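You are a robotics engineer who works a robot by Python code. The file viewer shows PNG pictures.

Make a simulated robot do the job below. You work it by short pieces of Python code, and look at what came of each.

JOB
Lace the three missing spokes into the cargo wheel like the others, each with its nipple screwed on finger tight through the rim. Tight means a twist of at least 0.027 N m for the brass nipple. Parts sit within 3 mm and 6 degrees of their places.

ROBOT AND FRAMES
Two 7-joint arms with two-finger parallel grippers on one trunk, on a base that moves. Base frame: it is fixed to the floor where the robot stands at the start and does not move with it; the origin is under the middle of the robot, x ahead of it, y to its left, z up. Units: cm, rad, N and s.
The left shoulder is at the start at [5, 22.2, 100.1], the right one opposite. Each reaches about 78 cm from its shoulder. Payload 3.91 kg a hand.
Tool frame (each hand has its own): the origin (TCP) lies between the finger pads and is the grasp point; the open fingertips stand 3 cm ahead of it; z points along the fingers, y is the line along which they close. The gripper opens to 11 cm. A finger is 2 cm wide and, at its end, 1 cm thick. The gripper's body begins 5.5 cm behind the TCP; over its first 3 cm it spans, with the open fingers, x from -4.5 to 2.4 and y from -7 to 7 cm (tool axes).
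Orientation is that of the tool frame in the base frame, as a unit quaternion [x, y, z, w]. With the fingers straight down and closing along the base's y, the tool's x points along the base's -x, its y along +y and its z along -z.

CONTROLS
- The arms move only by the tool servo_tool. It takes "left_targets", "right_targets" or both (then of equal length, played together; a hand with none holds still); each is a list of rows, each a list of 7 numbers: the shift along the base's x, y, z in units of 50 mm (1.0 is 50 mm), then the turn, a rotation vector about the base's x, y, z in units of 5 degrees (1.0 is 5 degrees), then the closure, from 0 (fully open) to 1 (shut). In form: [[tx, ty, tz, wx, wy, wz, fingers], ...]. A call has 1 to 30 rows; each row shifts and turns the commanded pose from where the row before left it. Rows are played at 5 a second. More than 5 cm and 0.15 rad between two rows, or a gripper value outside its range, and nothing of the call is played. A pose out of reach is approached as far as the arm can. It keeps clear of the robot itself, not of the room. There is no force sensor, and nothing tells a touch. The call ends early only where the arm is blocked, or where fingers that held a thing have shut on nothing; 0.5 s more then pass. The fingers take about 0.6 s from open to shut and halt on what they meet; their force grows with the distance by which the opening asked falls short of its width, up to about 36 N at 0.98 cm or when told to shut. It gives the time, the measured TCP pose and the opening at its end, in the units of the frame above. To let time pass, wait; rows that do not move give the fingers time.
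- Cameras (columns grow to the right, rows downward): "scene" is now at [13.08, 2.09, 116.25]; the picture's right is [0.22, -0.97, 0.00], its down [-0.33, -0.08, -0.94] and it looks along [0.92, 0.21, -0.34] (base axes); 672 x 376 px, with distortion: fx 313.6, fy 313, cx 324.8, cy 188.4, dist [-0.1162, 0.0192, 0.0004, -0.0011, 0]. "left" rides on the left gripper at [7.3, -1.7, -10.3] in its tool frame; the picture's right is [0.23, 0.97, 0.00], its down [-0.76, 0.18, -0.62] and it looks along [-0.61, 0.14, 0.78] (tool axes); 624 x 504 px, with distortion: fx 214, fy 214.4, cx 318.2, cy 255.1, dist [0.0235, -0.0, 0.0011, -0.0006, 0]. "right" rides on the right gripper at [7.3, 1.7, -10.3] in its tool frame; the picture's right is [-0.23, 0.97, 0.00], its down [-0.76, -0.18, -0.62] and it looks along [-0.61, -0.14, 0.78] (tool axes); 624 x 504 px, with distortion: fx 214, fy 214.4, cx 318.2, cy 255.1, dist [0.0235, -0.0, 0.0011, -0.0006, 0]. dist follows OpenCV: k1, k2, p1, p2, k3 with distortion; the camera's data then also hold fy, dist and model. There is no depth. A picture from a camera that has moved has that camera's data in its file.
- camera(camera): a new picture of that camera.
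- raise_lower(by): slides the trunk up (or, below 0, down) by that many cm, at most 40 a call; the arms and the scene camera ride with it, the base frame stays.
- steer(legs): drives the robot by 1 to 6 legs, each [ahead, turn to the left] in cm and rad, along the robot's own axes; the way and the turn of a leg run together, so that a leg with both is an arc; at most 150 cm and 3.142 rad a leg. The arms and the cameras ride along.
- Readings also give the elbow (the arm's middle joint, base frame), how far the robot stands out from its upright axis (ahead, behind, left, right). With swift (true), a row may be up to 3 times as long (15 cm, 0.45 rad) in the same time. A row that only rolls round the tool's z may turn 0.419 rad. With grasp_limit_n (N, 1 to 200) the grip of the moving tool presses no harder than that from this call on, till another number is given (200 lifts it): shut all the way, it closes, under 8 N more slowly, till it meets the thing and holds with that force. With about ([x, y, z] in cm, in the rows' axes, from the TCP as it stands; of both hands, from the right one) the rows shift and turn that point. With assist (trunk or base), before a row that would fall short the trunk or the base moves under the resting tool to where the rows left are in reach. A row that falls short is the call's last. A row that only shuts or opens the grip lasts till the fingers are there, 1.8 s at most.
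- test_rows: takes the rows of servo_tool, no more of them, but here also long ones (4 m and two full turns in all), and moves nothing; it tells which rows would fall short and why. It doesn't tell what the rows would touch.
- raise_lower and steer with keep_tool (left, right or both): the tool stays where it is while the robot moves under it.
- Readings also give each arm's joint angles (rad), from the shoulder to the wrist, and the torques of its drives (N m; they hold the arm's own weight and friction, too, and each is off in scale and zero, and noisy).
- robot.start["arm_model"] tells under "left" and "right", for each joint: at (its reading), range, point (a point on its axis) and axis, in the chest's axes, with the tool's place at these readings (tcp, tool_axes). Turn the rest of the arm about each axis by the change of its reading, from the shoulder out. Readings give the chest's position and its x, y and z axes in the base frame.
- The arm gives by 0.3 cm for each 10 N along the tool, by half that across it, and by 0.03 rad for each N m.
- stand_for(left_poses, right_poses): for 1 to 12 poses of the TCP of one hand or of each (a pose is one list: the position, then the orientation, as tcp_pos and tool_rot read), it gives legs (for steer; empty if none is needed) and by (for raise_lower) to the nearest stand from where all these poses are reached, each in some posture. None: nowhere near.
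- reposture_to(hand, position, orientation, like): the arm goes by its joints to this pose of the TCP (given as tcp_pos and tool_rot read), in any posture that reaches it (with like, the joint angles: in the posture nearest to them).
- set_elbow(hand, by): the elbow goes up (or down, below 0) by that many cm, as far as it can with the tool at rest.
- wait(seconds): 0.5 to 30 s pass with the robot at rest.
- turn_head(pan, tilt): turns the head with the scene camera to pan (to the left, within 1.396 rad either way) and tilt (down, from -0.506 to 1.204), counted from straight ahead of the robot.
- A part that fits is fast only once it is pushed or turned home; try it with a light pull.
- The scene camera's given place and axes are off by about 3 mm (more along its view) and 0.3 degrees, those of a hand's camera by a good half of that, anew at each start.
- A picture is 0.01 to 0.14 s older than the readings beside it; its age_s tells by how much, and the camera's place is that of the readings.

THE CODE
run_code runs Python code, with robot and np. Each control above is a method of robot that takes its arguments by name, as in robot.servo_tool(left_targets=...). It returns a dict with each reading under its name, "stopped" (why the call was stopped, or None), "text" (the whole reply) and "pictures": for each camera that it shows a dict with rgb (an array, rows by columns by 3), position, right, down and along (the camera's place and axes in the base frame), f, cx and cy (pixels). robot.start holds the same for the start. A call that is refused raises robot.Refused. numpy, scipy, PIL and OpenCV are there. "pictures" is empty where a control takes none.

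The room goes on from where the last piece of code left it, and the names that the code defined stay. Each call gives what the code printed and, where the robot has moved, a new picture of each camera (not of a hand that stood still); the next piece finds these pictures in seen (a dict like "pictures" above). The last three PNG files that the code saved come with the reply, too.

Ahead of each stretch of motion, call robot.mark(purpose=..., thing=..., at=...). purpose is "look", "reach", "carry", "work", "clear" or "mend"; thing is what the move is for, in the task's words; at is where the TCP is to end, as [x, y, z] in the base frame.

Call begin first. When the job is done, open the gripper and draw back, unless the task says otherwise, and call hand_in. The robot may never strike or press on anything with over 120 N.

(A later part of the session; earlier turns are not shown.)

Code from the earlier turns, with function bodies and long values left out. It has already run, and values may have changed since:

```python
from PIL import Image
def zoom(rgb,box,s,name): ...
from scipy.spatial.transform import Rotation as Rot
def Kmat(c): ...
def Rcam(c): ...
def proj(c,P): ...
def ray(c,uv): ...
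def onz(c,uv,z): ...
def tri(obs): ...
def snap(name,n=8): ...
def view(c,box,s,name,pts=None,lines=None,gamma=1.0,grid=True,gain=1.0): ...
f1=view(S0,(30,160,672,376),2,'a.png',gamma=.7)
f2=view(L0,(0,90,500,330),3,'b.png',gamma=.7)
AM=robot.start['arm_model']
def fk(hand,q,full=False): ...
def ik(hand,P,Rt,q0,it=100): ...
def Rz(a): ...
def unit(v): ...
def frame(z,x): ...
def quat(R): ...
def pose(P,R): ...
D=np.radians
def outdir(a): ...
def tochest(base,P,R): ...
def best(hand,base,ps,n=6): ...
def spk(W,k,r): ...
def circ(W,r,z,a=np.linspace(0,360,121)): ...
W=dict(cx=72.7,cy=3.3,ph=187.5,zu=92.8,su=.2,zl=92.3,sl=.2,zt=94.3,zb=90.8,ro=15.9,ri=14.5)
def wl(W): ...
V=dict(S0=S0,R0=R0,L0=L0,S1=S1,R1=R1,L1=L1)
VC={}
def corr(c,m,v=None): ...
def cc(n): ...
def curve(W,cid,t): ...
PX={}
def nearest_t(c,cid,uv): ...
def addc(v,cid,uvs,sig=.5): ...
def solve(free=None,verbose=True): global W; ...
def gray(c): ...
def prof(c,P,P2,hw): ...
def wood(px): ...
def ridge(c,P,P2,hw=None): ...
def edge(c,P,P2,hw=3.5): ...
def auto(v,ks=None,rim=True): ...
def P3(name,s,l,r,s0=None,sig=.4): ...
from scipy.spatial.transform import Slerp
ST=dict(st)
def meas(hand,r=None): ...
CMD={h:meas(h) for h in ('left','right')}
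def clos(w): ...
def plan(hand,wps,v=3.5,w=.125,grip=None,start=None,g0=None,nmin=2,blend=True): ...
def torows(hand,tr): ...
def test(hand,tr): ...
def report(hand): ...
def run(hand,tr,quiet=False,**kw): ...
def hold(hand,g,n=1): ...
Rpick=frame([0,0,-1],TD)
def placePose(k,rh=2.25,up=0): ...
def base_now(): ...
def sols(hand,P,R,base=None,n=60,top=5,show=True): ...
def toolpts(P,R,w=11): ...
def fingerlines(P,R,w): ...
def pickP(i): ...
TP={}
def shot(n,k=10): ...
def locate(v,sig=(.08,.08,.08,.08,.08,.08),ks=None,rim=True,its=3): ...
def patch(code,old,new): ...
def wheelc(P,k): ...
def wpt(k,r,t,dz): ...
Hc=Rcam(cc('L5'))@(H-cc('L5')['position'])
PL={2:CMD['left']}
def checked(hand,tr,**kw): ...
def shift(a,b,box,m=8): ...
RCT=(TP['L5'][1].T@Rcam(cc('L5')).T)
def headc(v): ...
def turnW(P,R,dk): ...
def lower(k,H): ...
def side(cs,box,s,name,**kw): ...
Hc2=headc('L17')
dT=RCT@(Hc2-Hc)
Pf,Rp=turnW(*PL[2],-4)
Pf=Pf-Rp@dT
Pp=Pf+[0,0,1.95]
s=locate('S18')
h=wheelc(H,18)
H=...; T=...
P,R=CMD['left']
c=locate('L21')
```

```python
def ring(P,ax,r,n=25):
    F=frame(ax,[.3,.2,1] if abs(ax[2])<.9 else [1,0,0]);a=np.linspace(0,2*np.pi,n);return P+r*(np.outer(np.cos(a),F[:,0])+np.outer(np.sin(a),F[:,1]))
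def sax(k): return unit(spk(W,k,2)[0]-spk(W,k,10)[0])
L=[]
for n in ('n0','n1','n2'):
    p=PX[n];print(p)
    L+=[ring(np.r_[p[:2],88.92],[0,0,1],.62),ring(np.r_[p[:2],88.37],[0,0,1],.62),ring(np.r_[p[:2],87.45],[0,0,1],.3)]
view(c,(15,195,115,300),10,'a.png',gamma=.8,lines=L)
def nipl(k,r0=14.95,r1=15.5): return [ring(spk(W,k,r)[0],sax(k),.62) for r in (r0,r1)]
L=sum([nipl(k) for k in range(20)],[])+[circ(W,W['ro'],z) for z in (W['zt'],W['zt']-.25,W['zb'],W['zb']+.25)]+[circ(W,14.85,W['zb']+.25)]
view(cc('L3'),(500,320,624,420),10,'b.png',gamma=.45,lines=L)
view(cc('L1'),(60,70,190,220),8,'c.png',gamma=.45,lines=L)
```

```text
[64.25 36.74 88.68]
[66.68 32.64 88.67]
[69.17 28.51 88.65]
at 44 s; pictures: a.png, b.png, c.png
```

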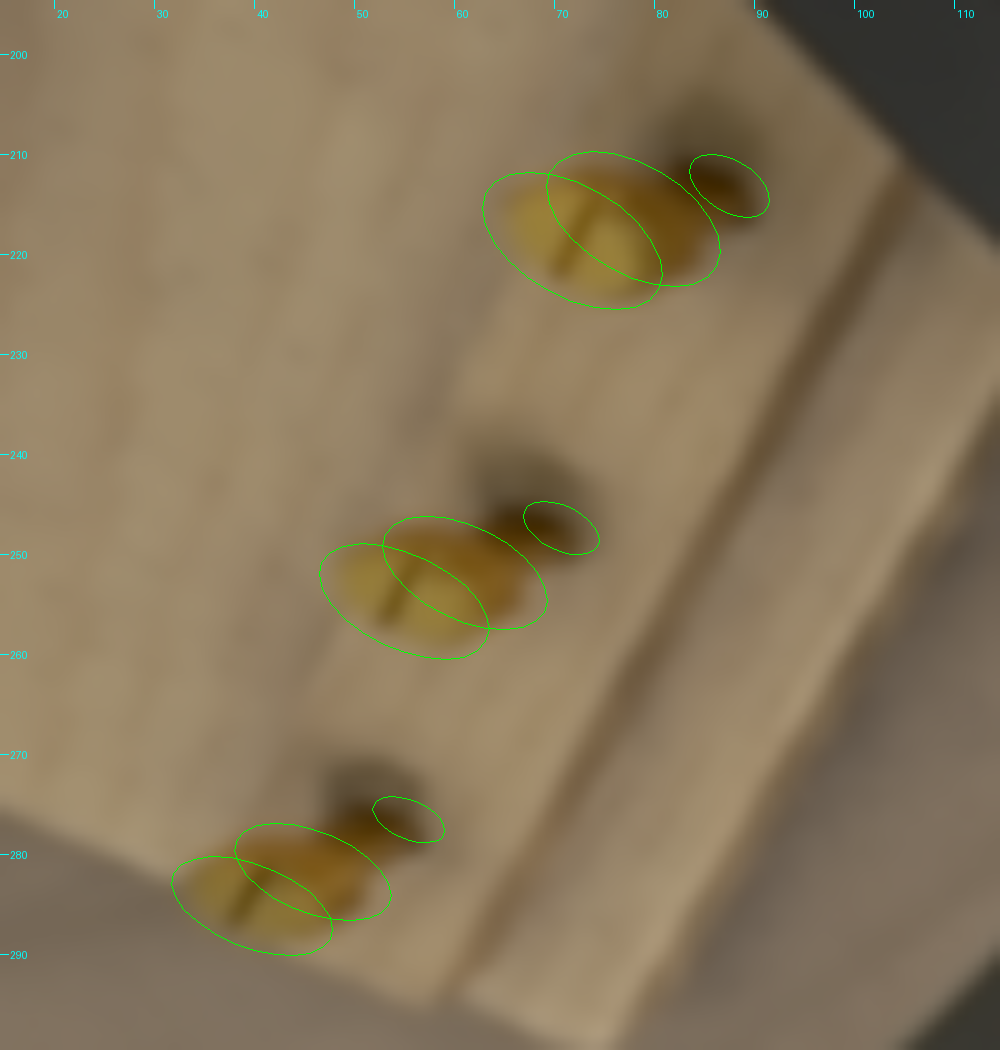

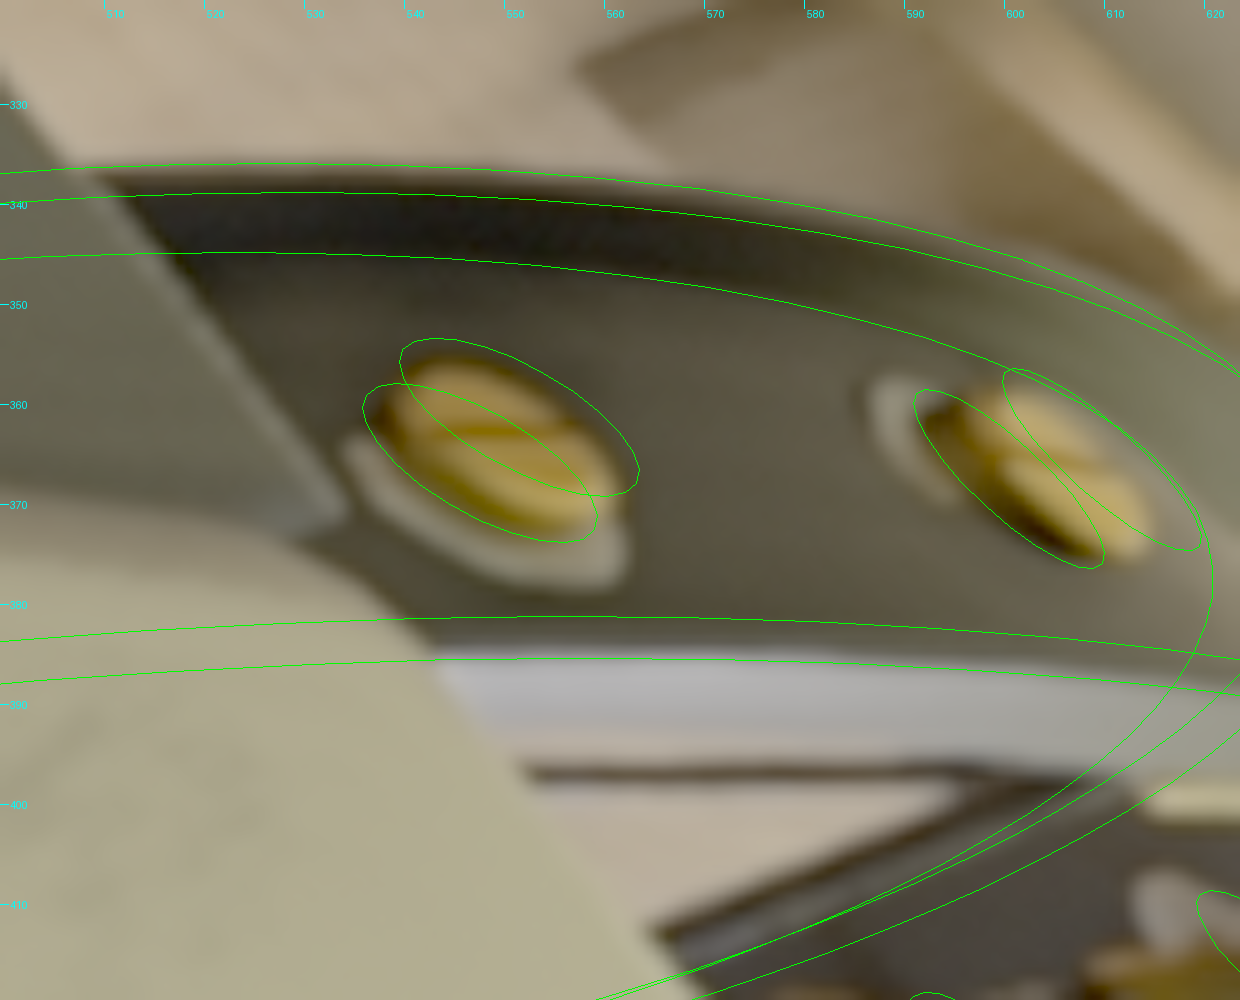

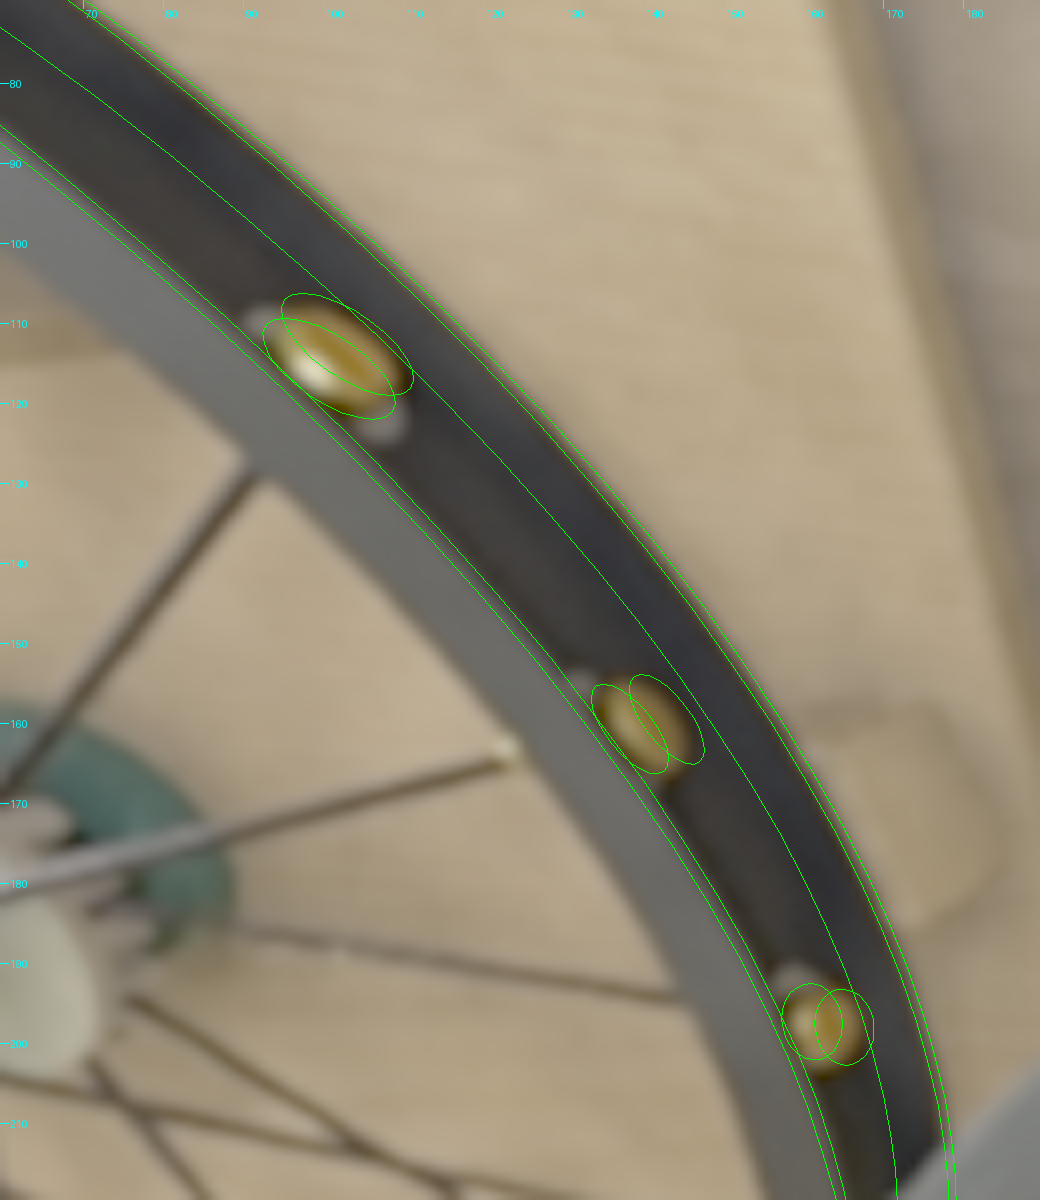

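```python
print('table corner',tri([(cc('L0'),f2(1335,401)),(cc('S0'),f1(55,242))]))
print(onz(cc('S0'),[f1(55,242),f1(1263,299)],86.2))
def screwPose(k,r=15.1,roll=0,tilt=0):
    a=sax(k);F=frame(a,[0,0,1]);R=F@Rz(D(roll))@Rot.from_rotvec([0,-D(tilt),0]).as_matrix()
    return spk(W,k,r)[0]-3*R[:,2],R
print(screwPose(0,tilt=8))
def nipP(i): return np.r_[PX['n%d'%i][:2],88.56+3]
def marg(hand,P,R,base,n=14):
    o=[x for x in sols(hand,P,R,base,n=n,show=False)]
    lo,hi=np.array(AM[hand]['range']).T
    return max([np.minimum(x[1]-lo,hi-x[1])[[0,1,2,3,5]].min() for x in o]+[-1])
for base in [(10,0,0,110),(10,0,-.3,110),(8,0,-.5,110),(5,0,-.5,110),(5,0,-.7,110),(5,0,-.7,100),(10,0,-.7,110),(10,-8,-.3,110),(10,-8,-.5,110),(6,-6,-.6,108)]:
    print(base,np.array([marg('left',nipP(i),Rpick,base) for i in range(3)]),np.array([marg('left',*screwPose(k,tilt=8),base,25) for k in (18,0,2)]))
```

```text
table corner (array([42.46, 56.11, 85.16]), [array([-0.7,  0.5]), array([-0.6,  0.2])])
[[ 41.57  54.27  86.2 ]
 [ 54.88 -38.8   86.2 ]]
(array([53.85,  1.54, 93.16]), array([[-0.01,  0.14,  0.99],
       [-0.  , -0.99,  0.14],
       [ 1.  , -0.  ,  0.01]]))
(10, 0, 0, 110) [0.55 0.51 0.31] [ 0.29  0.52 -1.  ]
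(10, 0, -0.3, 110) [0.57 0.45 0.26] [0.1  0.31 0.07]
(8, 0, -0.5, 110) [0.58 0.43 0.58] [0.07 0.21 0.11]
(5, 0, -0.5, 110) [0.54 0.63 0.58] [0.15 0.27 0.18]
(5, 0, -0.7, 110) [0.61 0.71 0.7 ] [0.1  0.02 0.25]
(5, 0, -0.7, 100) [0.44 0.34 0.68] [-1.   -1.    0.24]
(10, 0, -0.7, 110) [0.73 0.76 0.43] [-1.    0.06  0.15]
(10, -8, -0.3, 110) [0.62 0.35 0.51] [0.17 0.13 0.06]
(10, -8, -0.5, 110) [0.75 0.66 0.68] [ 0.13 -1.    0.23]
(6, -6, -0.6, 108) [0.49 0.65 0.68] [ 0.12 -1.    0.22]
at 44 s; pictures: none, as the robot has not moved
```

```python
def sheet(items,s,name,cols=4,hw=20,**kw):
    ims=[];fs=[]
    for v,P in items:
        c_=cc(v);u,w_=proj(c_,P)[0];u=int(np.clip(u,hw,c_['rgb'].shape[1]-hw));w_=int(np.clip(w_,hw,c_['rgb'].shape[0]-hw))
        fs.append(view(c_,(u-hw,w_-hw,u+hw,w_+hw),s,'_t.bmp',pts=P,**kw));ims.append(np.array(Image.open('_t.bmp')))
    while len(ims)%cols: ims.append(ims[0]*0)
    Image.fromarray(np.vstack([np.hstack(ims[i:i+cols]) for i in range(0,len(ims),cols)])).save(name);return fs
A=[[41.57,54.27,86.2]];B=[[54.88,-38.8,86.2]];Cb=[PX['bR'],PX['bR']-[0,0,1.6]]
fs=sheet([('S0',A),('L0',A),('L1',A),('L2',A),('S0',B),('R1',B),('S0',Cb),('S1',Cb),('R1',Cb),('R0',Cb),('S1',A),('R0',B)],9,'a.png',gamma=.7)
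```

```text
at 44 s; pictures: a.png
```

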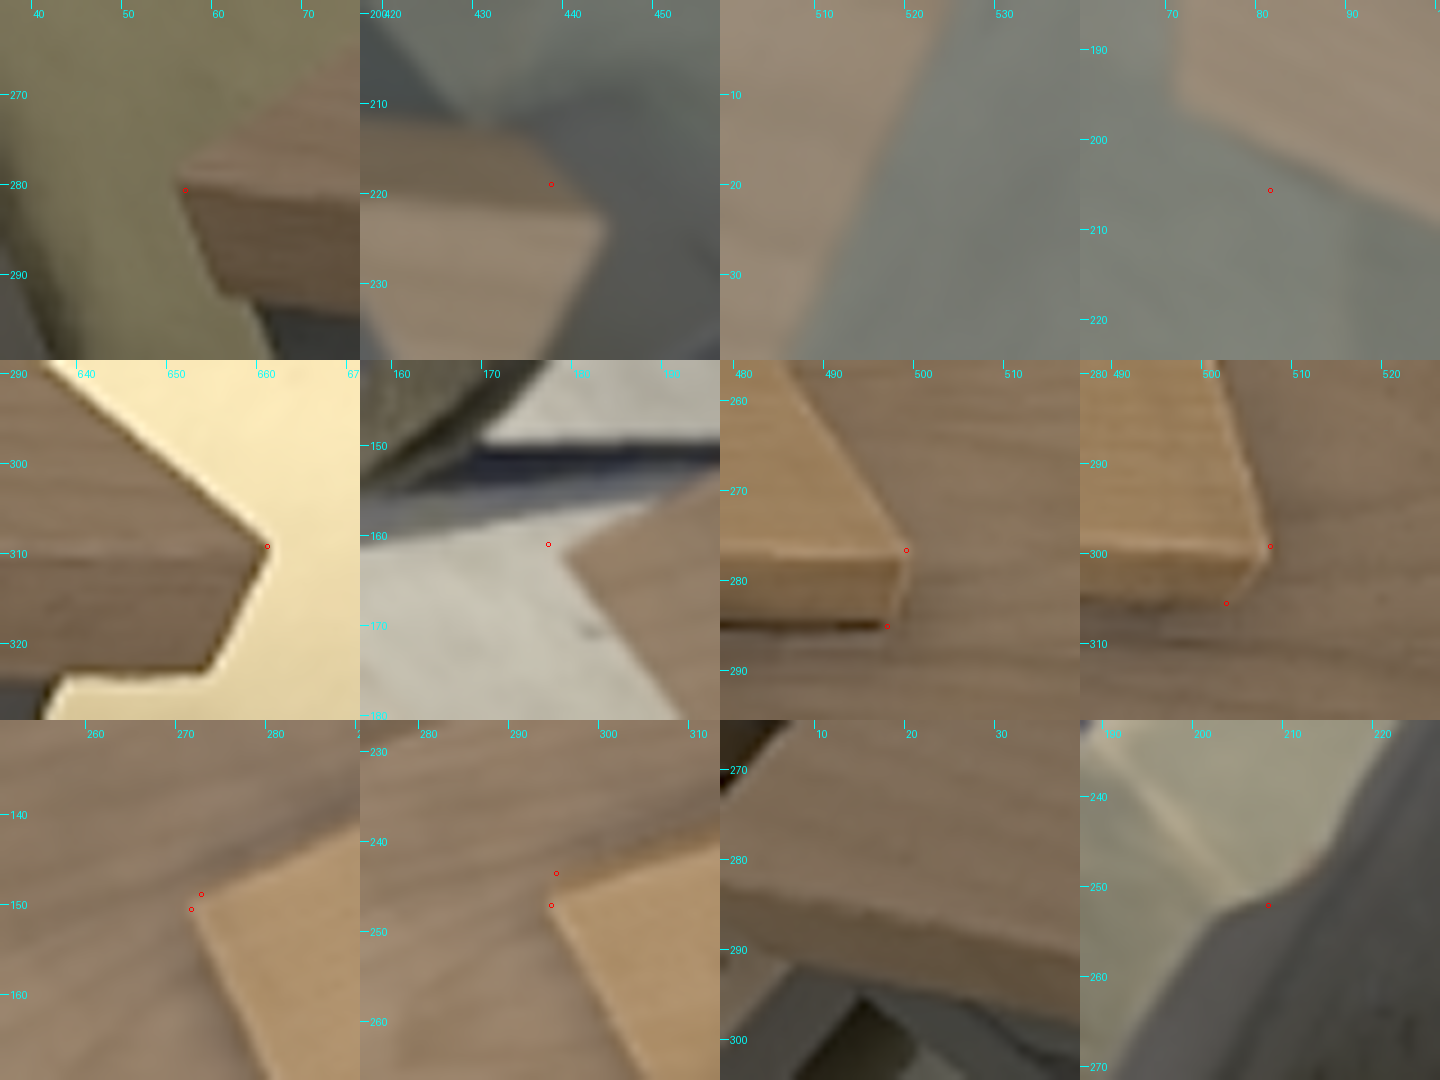

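```python
print(tri([(cc('L0'),(445.3,223)),(cc('L2'),(70.5,195.5))]))
LV=[v for v in TP if v[0]=='L']
PCT=np.mean([TP[v][1].T@(cc(v)['position']-TP[v][0]) for v in LV if v in VC],0)
RCT=Rot.from_matrix([TP[v][1].T@Rcam(cc(v)).T for v in LV if v in VC]).mean().as_matrix()
print(PCT,np.std([TP[v][1].T@(cc(v)['position']-TP[v][0]) for v in LV if v in VC],0),RCT.round(4))
def toolpose(v):
    c=cc(v);R=Rcam(c).T@RCT.T;return c['position']-R@PCT,R
def toolcam(v):
    d=dict(V[v]);d['position']=PCT;d['right'],d['down'],d['along']=RCT.T;return d
def fbox(P,R,w,hx=1,zt=3,th=1):
    L=[]
    for s in (-1,1):
        y=s*w/2;cs=[(hx,y),(-hx,y),(-hx,y+s*th),(hx,y+s*th)]
        L.append([P+R@np.array([a,b,zt]) for a,b in cs+cs[:1]])
        L+=[[P+R@np.array([a,b,z]) for z in (zt,.8)] for a,b in cs]
    return L
ims=[]
for sv,lv,w_ in [('S5','L5',.18),('S8','L8',2.6),('S11','L11',.19),('S18','L18',.19)]:
    P,R=toolpose(lv);u,v_=proj(cc(sv),P+2*R[:,2])[0].astype(int)
    view(cc(sv),(u-22,v_-18,u+22,v_+18),16,'_t.bmp',gamma=.7,lines=fbox(P,R,w_));ims.append(np.array(Image.open('_t.bmp')))
Image.fromarray(np.vstack([np.hstack(ims[:2]),np.hstack(ims[2:])])).save('a.png')
tb=view(toolcam('L21'),(265,185,385,285),11,'b.png',gamma=.7,lines=fbox(np.zeros(3),np.eye(3),2.59))
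```

```text
(array([42.06, 55.84, 85.8 ]), [array([0.9, 0.3]), array([1.1, 0.2])])
[  7.    -1.74 -10.35] [0.05 0.06 0.04] [[ 0.23 -0.76 -0.61]
 [ 0.97  0.18  0.14]
 [ 0.   -0.62  0.78]]
at 44 s; pictures: a.png, b.png
```

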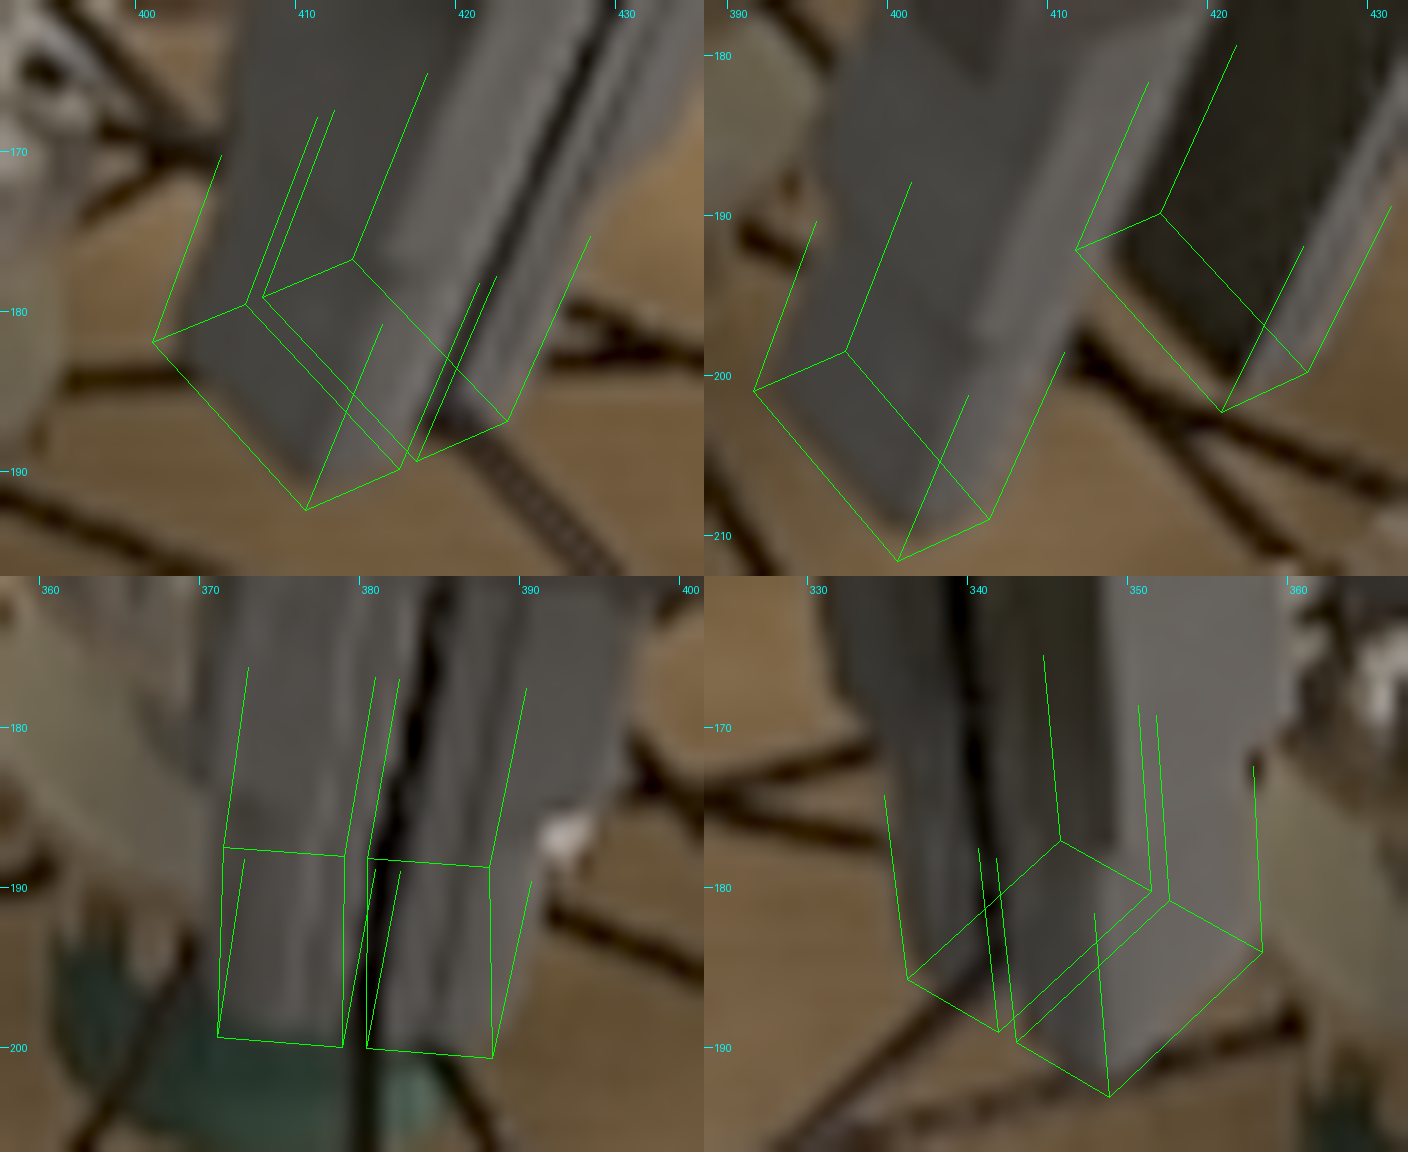

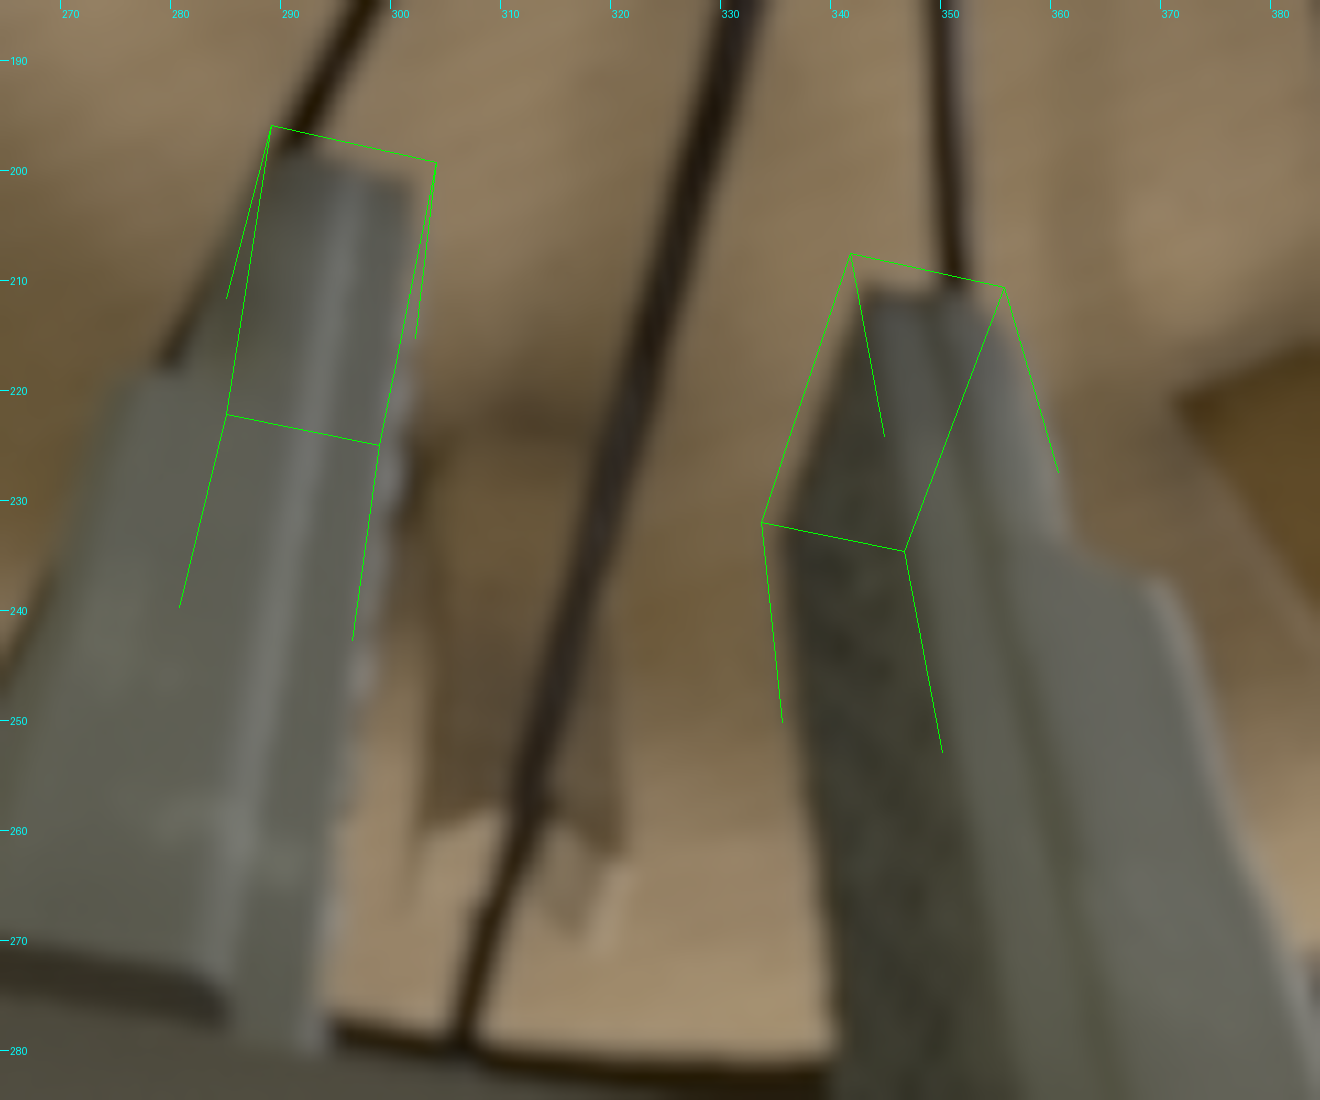

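```python
TILT=5.;ZH=2.66   # head centre in the tool frame
Ry=lambda a:Rot.from_rotvec([0,a,0]).as_matrix()
Rn=Rpick@Ry(-D(TILT))
def nipPick(i): return np.r_[PX['n%d'%i][:2],88.68]-ZH*Rn[:,2]
P,R=CMD['left']
robot.mark(purpose='reach',thing='first nipple',at=nipPick(1).tolist())
checked('left',plan('left',[(P+[-.5,.3,5.5],R),(P+[-1,8,6],Rz(.35)@R),(nipPick(1)+[0,-4,9],Rn),(nipPick(1)+[0,0,4],Rn),(nipPick(1),Rn)],v=3.))
c=shot('L22');s=shot('S22')
def nipl_tool(Ht,ax=Ry(D(TILT))[:,2]): return [ring(Ht-.21*ax,ax,.55),ring(Ht+.21*ax,ax,.55),ring(Ht+1.81*ax,ax,.3)]
ta=view(toolcam('L22'),(265,175,385,275),10,'a.png',gamma=.7,lines=nipl_tool(np.array([0,0,ZH])))
u,v_=proj(s,PX['n1'])[0].astype(int)
tb=view(s,(u-40,v_-35,u+40,v_+25),12,'b.png',gamma=.7,lines=fbox(*meas('left'),2.7,.9,2.88,.95))
```

```text
left t 48.1 pos [66.89 32.75 91.21] err [ 0.01 -0.   -0.12] rot err [ 0.01 -0.25  0.03] grip 2.58 
  q [1.984, 0.984, -2.15, 1.604, 1.868, -1.381, -2.098] tau [10.84, -2.96, 5.92, -1.72, 0.06, 0.05, 0.08] elbow [43.03, 46.09, 116.29] chest [21.09, -0.05, 109.98]
L22 cam in tool [  7.25  -1.69 -10.34]
at 48 s; pictures: scene, left, a.png, b.png
```

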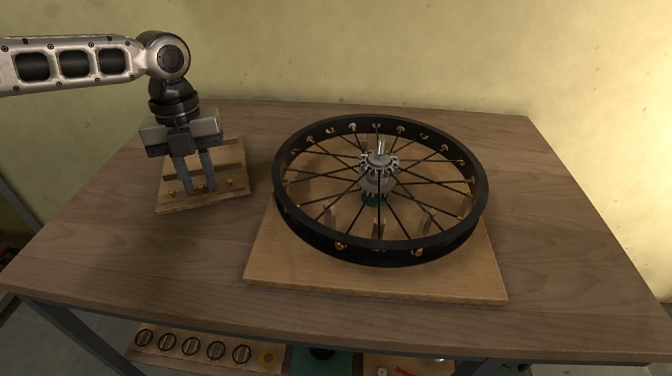

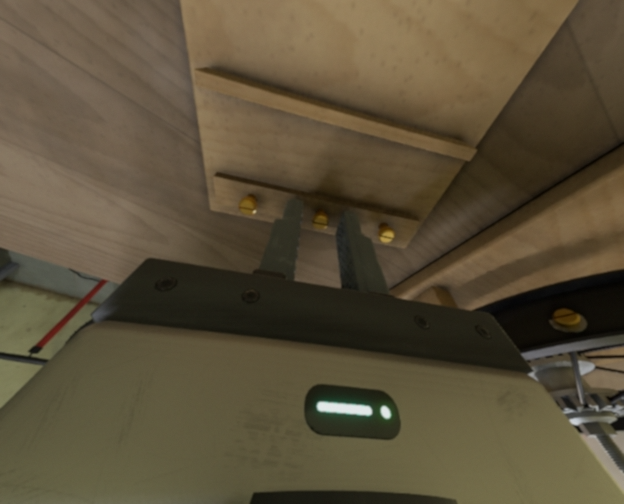

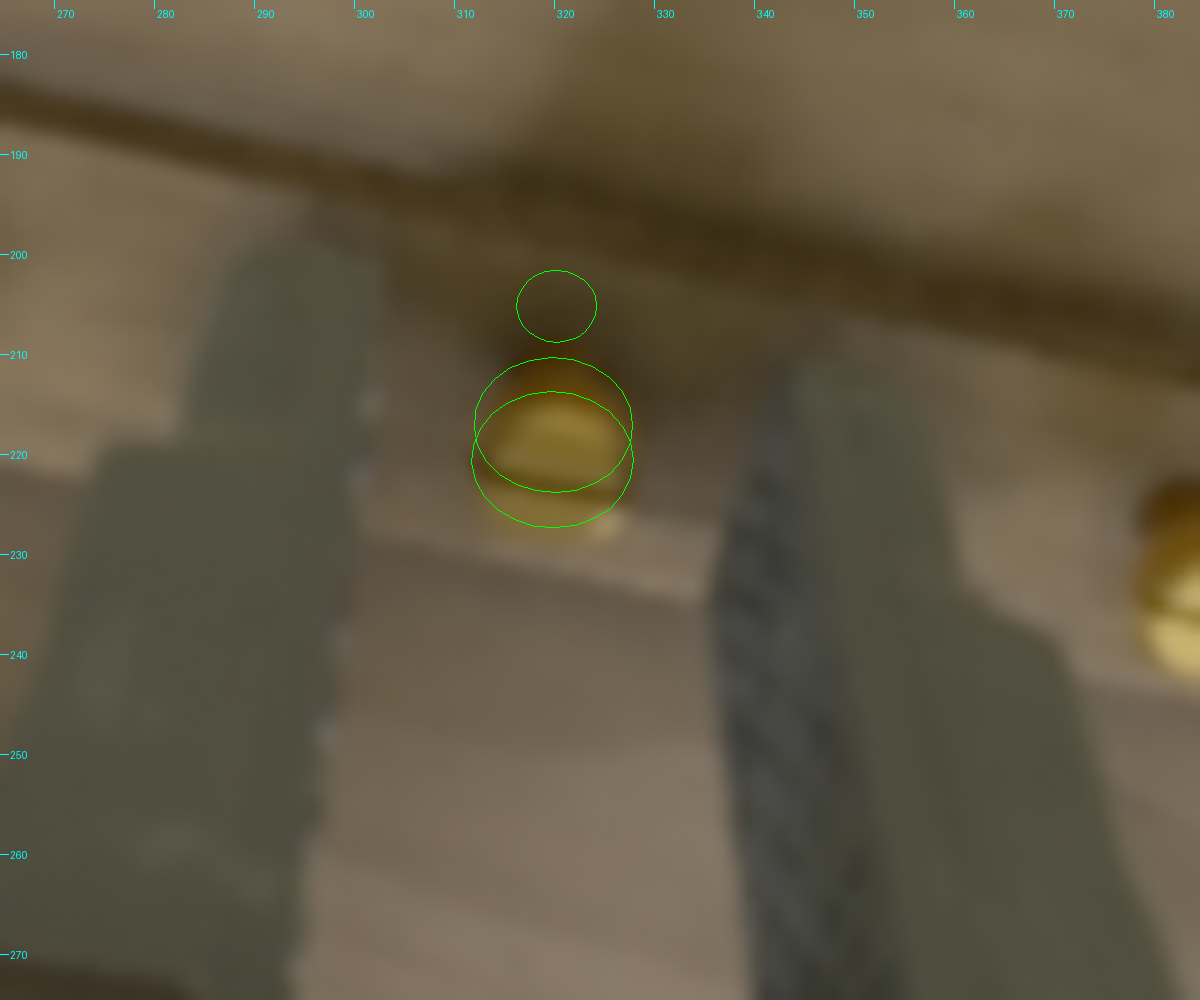

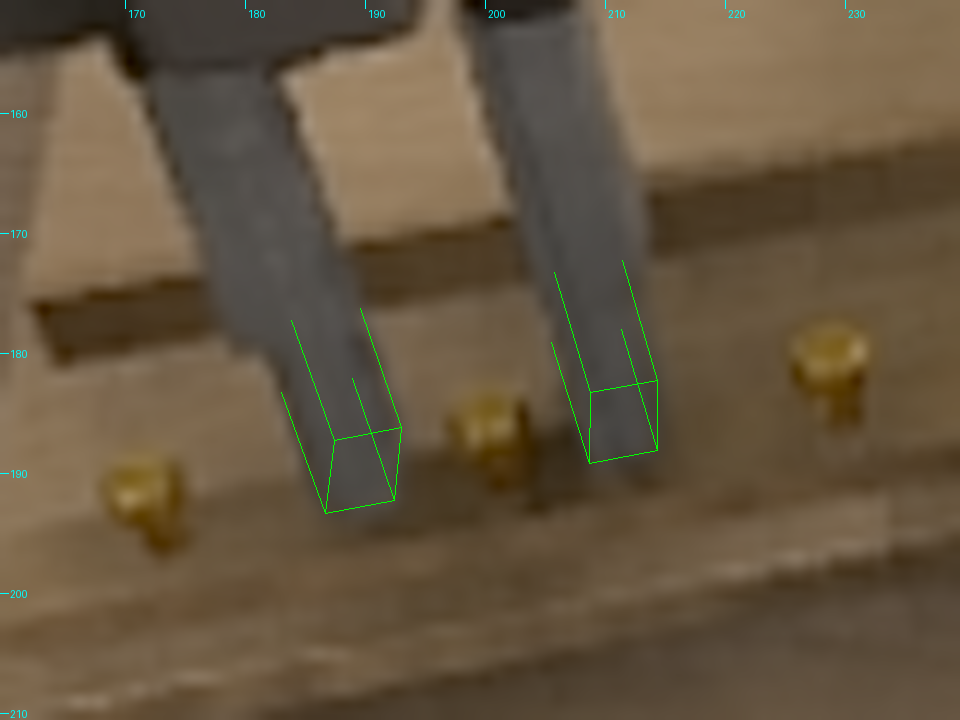

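```python
run('left',hold('left',1.0),grasp_limit_n=14)
shot('L23')
P,R=CMD['left']
Pq,Rq=screwPose(0,18.2,0,TILT)
robot.mark(purpose='carry',thing='first nipple',at=Pq.tolist())
run('left',[(P+[0,0,z],R,1) for z in (.4,1.2,3,5.5,7.5,8.5)])
shot('L24')
side([toolcam(v) for v in ('L22','L23','L24')],(295,190,345,245),10,'a.png',gamma=.7)
for base in [(8,0,0,110),(6,0,-.25,110),(6,0,-.25,105)]:
    print(base)
    for k in (0,18):
        o=sols('left',*screwPose(k,18,0,TILT),base,n=80,top=4)
```

```text
left t 49.4 pos [66.91 32.75 91.26] err [ 0.03 -0.   -0.07] rot err [ 0.11 -0.22 -0.09] grip 0.94 
  q [1.984, 0.984, -2.149, 1.604, 1.868, -1.382, -2.096] tau [10.68, -2.42, 5.85, -1.57, 0.03, 0.01, 0.05] elbow [43.03, 46.09, 116.29] chest [21.1, -0.05, 109.98]
L23 cam in tool [  7.19  -1.77 -10.45]
left t 51.0 pos [66.95 32.76 99.94] err [0.07 0.01 0.11] rot err [ 0.01 -0.25  0.03] grip 0.94 
  q [2.136, 0.969, -2.087, 1.559, 1.951, -1.583, -2.108] tau [10.99, -3.83, 5.87, -1.93, 0.07, -0.06, 0.02] elbow [42.23, 45.77, 118.93] chest [21.1, -0.05, 110.04]
L24 cam in tool [  7.28  -1.7  -10.37]
(8, 0, 0, 110)
0.53 [ 0.32  0.13 -1.13  1.97 -1.19 -1.39 -1.96] [23.15 24.33 82.03]
0.53 [ 0.31  0.13 -1.13  1.97 -1.19 -1.38 -1.97] [22.97 24.24 81.96]
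0.52 [ 0.3   0.12 -1.12  1.97 -1.2  -1.37 -1.97] [22.66 24.08 81.84]
0.48 [ 0.46  0.19 -1.26  1.97 -1.1  -1.52 -1.9 ] [26.66 25.84 83.73]

0.31 [ 0.01  0.75 -0.49  2.2  -0.48 -0.3  -2.03] [15.09 41.78 87.57]
0.31 [ 0.04  0.78 -0.52  2.2  -0.56 -0.31 -1.93] [15.51 42.35 88.12]
0.31 [ 0.07  0.81 -0.56  2.2  -0.64 -0.34 -1.82] [16.1  43.08 88.9 ]
0.31 [ 0.06  0.81 -0.56  2.2  -0.64 -0.34 -1.83] [16.05 43.02 88.83]

(6, 0, -0.25, 110)
0.42 [ 0.04  0.13 -0.78  2.1   1.81  1.24  1.1 ] [19.63 22.1  80.4 ]
0.42 [ 0.23  0.28 -0.96  2.1   1.93  1.47  1.18] [25.43 24.99 81.97]
0.42 [ 0.23  0.28 -0.96  2.1   1.93  1.47  1.18] [25.41 24.98 81.97]
0.42 [ 0.32  0.34 -1.06  2.1  -1.16 -1.57 -1.92] [28.14 25.94 83.19]

0.21 [-0.41  0.7  -0.01  2.3  -0.5  -0.24 -2.04] [14.   40.6  88.27]
0.21 [-0.35  0.18  0.22  2.3   0.99 -0.44  2.48] [ 9.78 27.91 81.91]
0.21 [-0.35  0.18  0.22  2.3   0.99 -0.44  2.48] [ 9.78 27.91 81.91]
0.21 [-0.34  0.14  0.24  2.3   1.02 -0.48  2.43] [ 9.68 26.76 81.65]

(6, 0, -0.25, 105)
0.31 [ 0.25  0.2  -0.88  2.2   1.96  1.45  0.97] [25.6  22.51 76.73]
0.31 [ 0.19  0.15 -0.83  2.2   1.93  1.38  0.95] [23.81 21.58 76.15]
0.31 [ 0.35  0.28 -0.98  2.2  -1.12 -1.57 -2.11] [28.69 23.94 78.09]
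0.31 [ 0.04  0.   -0.7   2.2  -1.29 -1.17 -2.27] [18.72 18.39 75.32]

0.1 [-0.35  0.68  0.09  2.42  0.04 -0.37 -2.51] [15.1  40.12 82.74]
0.1 [-0.25  0.16  0.27  2.42  0.82 -0.64  2.7 ] [12.37 26.61 76.11]
0.1 [-0.24  0.11  0.29  2.42  0.84 -0.68  2.64] [12.37 25.16 75.84]
0.1 [-0.37  0.93 -0.01  2.42 -0.47 -0.43 -1.87] [17.8  44.48 87.6 ]
at 51 s; pictures: scene, left, a.png
```

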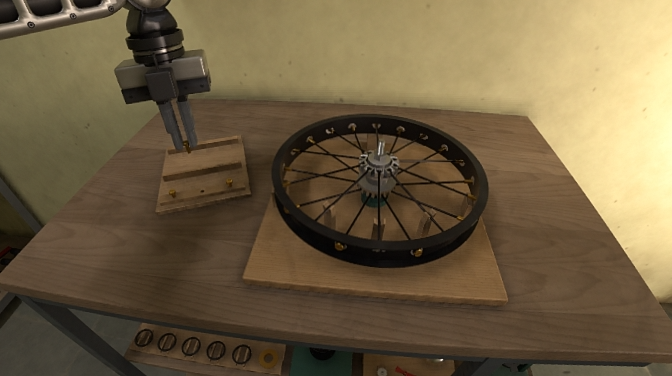

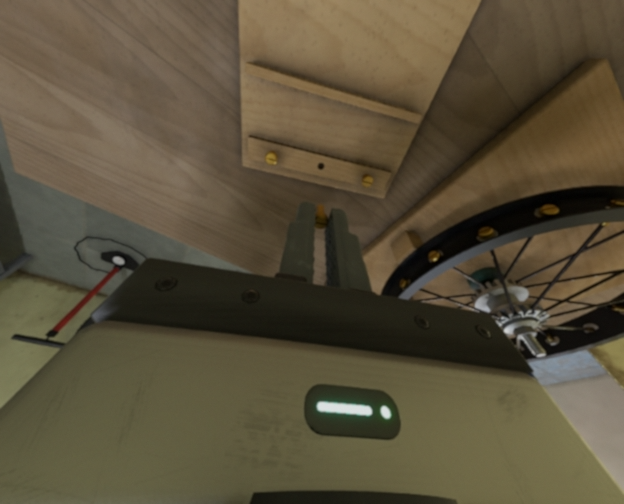

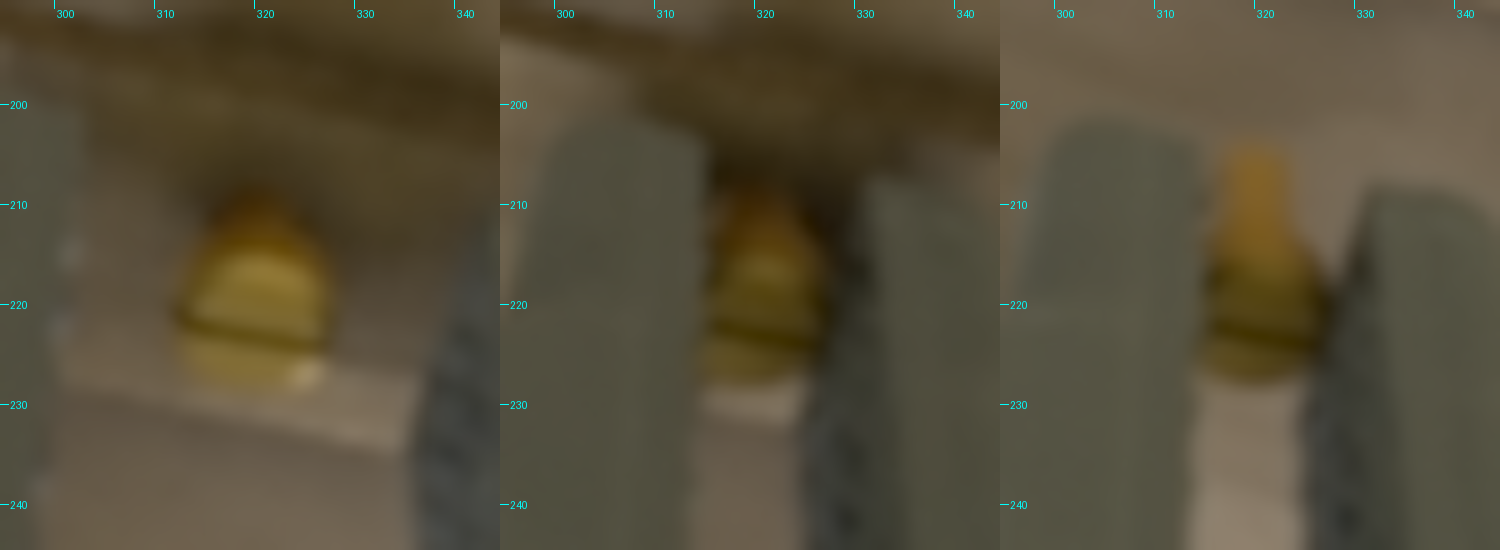

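```python
def ride(r):
    ST.update(r)
    for h in CMD: CMD[h]=meas(h)
    print(r['stopped'],r['robot x, y, heading'],r['chest position'])
ride(robot.steer(legs=[[-13,0]]))
P,R=CMD['left'];print(P)
Pq,Rq=screwPose(0,18.0,0,TILT)
Rm=Slerp([0,1],Rot.from_matrix([R,Rq]))(.8).as_matrix()
tr=plan('left',[(np.array([50,8,100]),Rm),(Pq+[-1.5,0,1],Rq),(Pq,Rq)],v=3)
print(len(tr));r=test('left',tr+plan('left',[screwPose(0,15.1,-25,TILT),screwPose(0,15.1,25,TILT)],start=(Pq,Rq)))
HAND=np.array([[x,y,z] for x in (-2.4,2.4) for y in (-6,0,6) for z in (-5.5,-9,-12)]+[[-4.5,y,z] for y in (-1.7,1.7) for z in (-5.3,-10)]+[[x,y,z] for x in (-1,1) for y in (-1.8,1.8) for z in (3,0)]+[[0,0,4.6]]+[[4.5*np.cos(a),4.5*np.sin(a),z] for a in np.arange(0,6.2,.52) for z in (-14,-19,-23)])
def clear(tr):
    o=[]
    for P,R,_ in tr:
        Q=P+HAND@R.T;d=Q-[W['cx'],W['cy'],0];n=d@outdir(188);rr=np.hypot(d[:,0],d[:,1]);l=abs(d@outdir(98))
        box=lambda a,b:np.where((a>0)&(b>0),np.hypot(a,b),np.maximum(a,b))
        o.append([box(n-22.7,Q[:,2]-86.1).min(),box(np.maximum(n-16.9,l-17),Q[:,2]-87.7).min(),box(rr-15.8,Q[:,2]-94.9).min()])
    return np.array(o)
print(clear(tr).T)
```

```text
None [8.02, -0.16, -0.002] [8.11, -0.0, 110.03]
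[53.88 32.66 99.81]
17
TEST every row is in reach
[[ 9.12  9.15  9.23  9.38  9.59  9.86 10.18 10.55 10.97 11.27 11.56 11.59 10.4   8.44  6.53  4.95  3.7 ]
 [14.13 12.82 11.56 10.48  9.58  8.89  8.68  8.95  9.37  9.71 10.02 10.09  9.41  8.08  6.66  5.4   4.19]
 [15.31 13.98 12.45 10.95  9.55  8.31  7.26  6.45  5.57  4.81  4.42  4.14  3.41  2.32  1.76  1.49  0.6 ]]
at 53 s; pictures: scene, right, left
```

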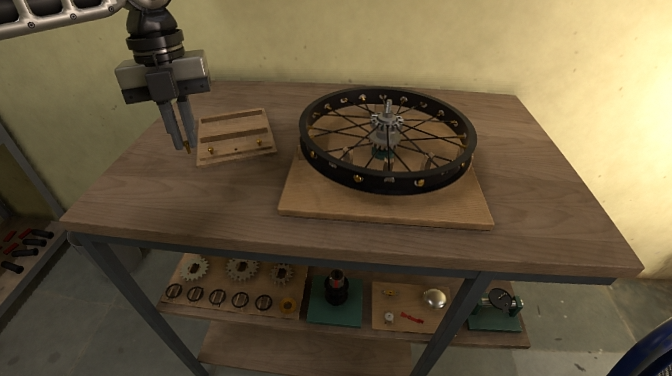

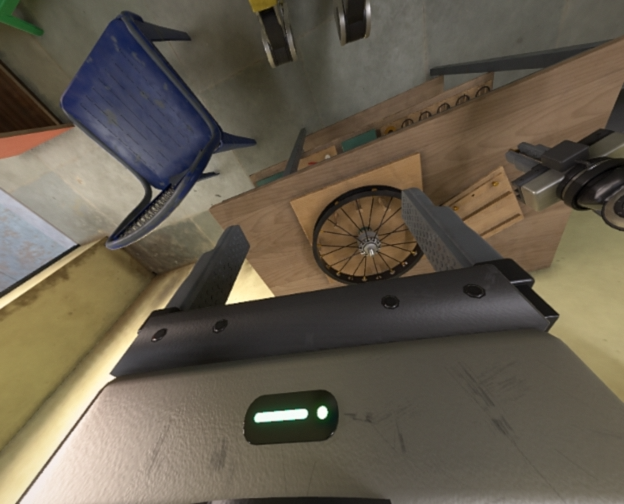

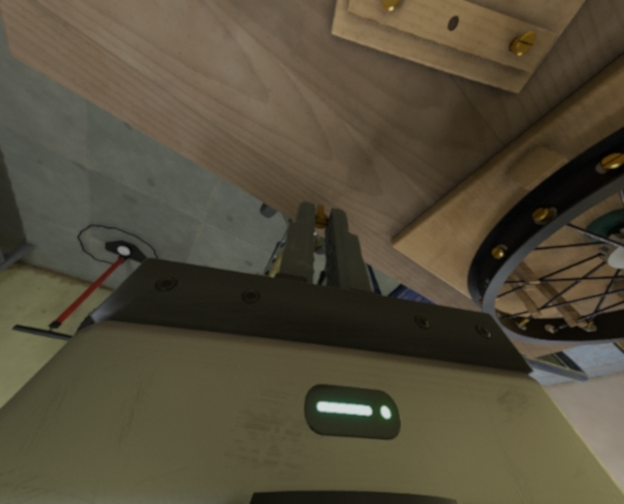

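```python
shot('S25');shot('L25');s=locate('S25')
Ht=np.array([-.03,0,2.55]);AXT=Ry(D(TILT))[:,2]
P,R=meas('left');u,v_=proj(s,P+3*R[:,2])[0].astype(int)
view(s,(u-25,v_-25,u+25,v_+20),14,'c.png',gamma=.7,lines=[P+l@R.T for l in nipl_tool(Ht)])
robot.mark(purpose='carry',thing='first nipple',at=Pq.tolist())
run('left',tr)
shot('L26');shot('S26');shot('R26')
view(cc('L26'),(60,60,600,330),2.6,'a.png',gamma=.6,lines=wl(W))
view(cc('L26'),(270,160,370,250),12,'b.png',gamma=.5)
```

```text
L25 cam in tool [  7.21  -1.7  -10.35]
S25 207 med 0.11 [-0.01  0.03 -0.01  0.02 -0.02  0.01] sd [0.05 0.04 0.05 0.05 0.05 0.05]
left t 56.6 pos [51.02  1.17 92.55] err [ 0.04  0.02 -0.02] rot err [ 0.1  -0.24 -0.02] grip 0.94 
  q [1.868, -0.36, -2.499, 1.972, 0.599, -2.007, -0.377] tau [10.11, 2.18, 2.42, -0.58, -0.33, -0.9, -0.03] elbow [39.62, 10.87, 116.67] chest [8.11, -0.11, 109.96]
L26 cam in tool [  7.27  -1.71 -10.46]
R26 cam in tool [  7.2    1.52 -10.44]
at 57 s; pictures: scene, left, c.png, a.png, b.png
```

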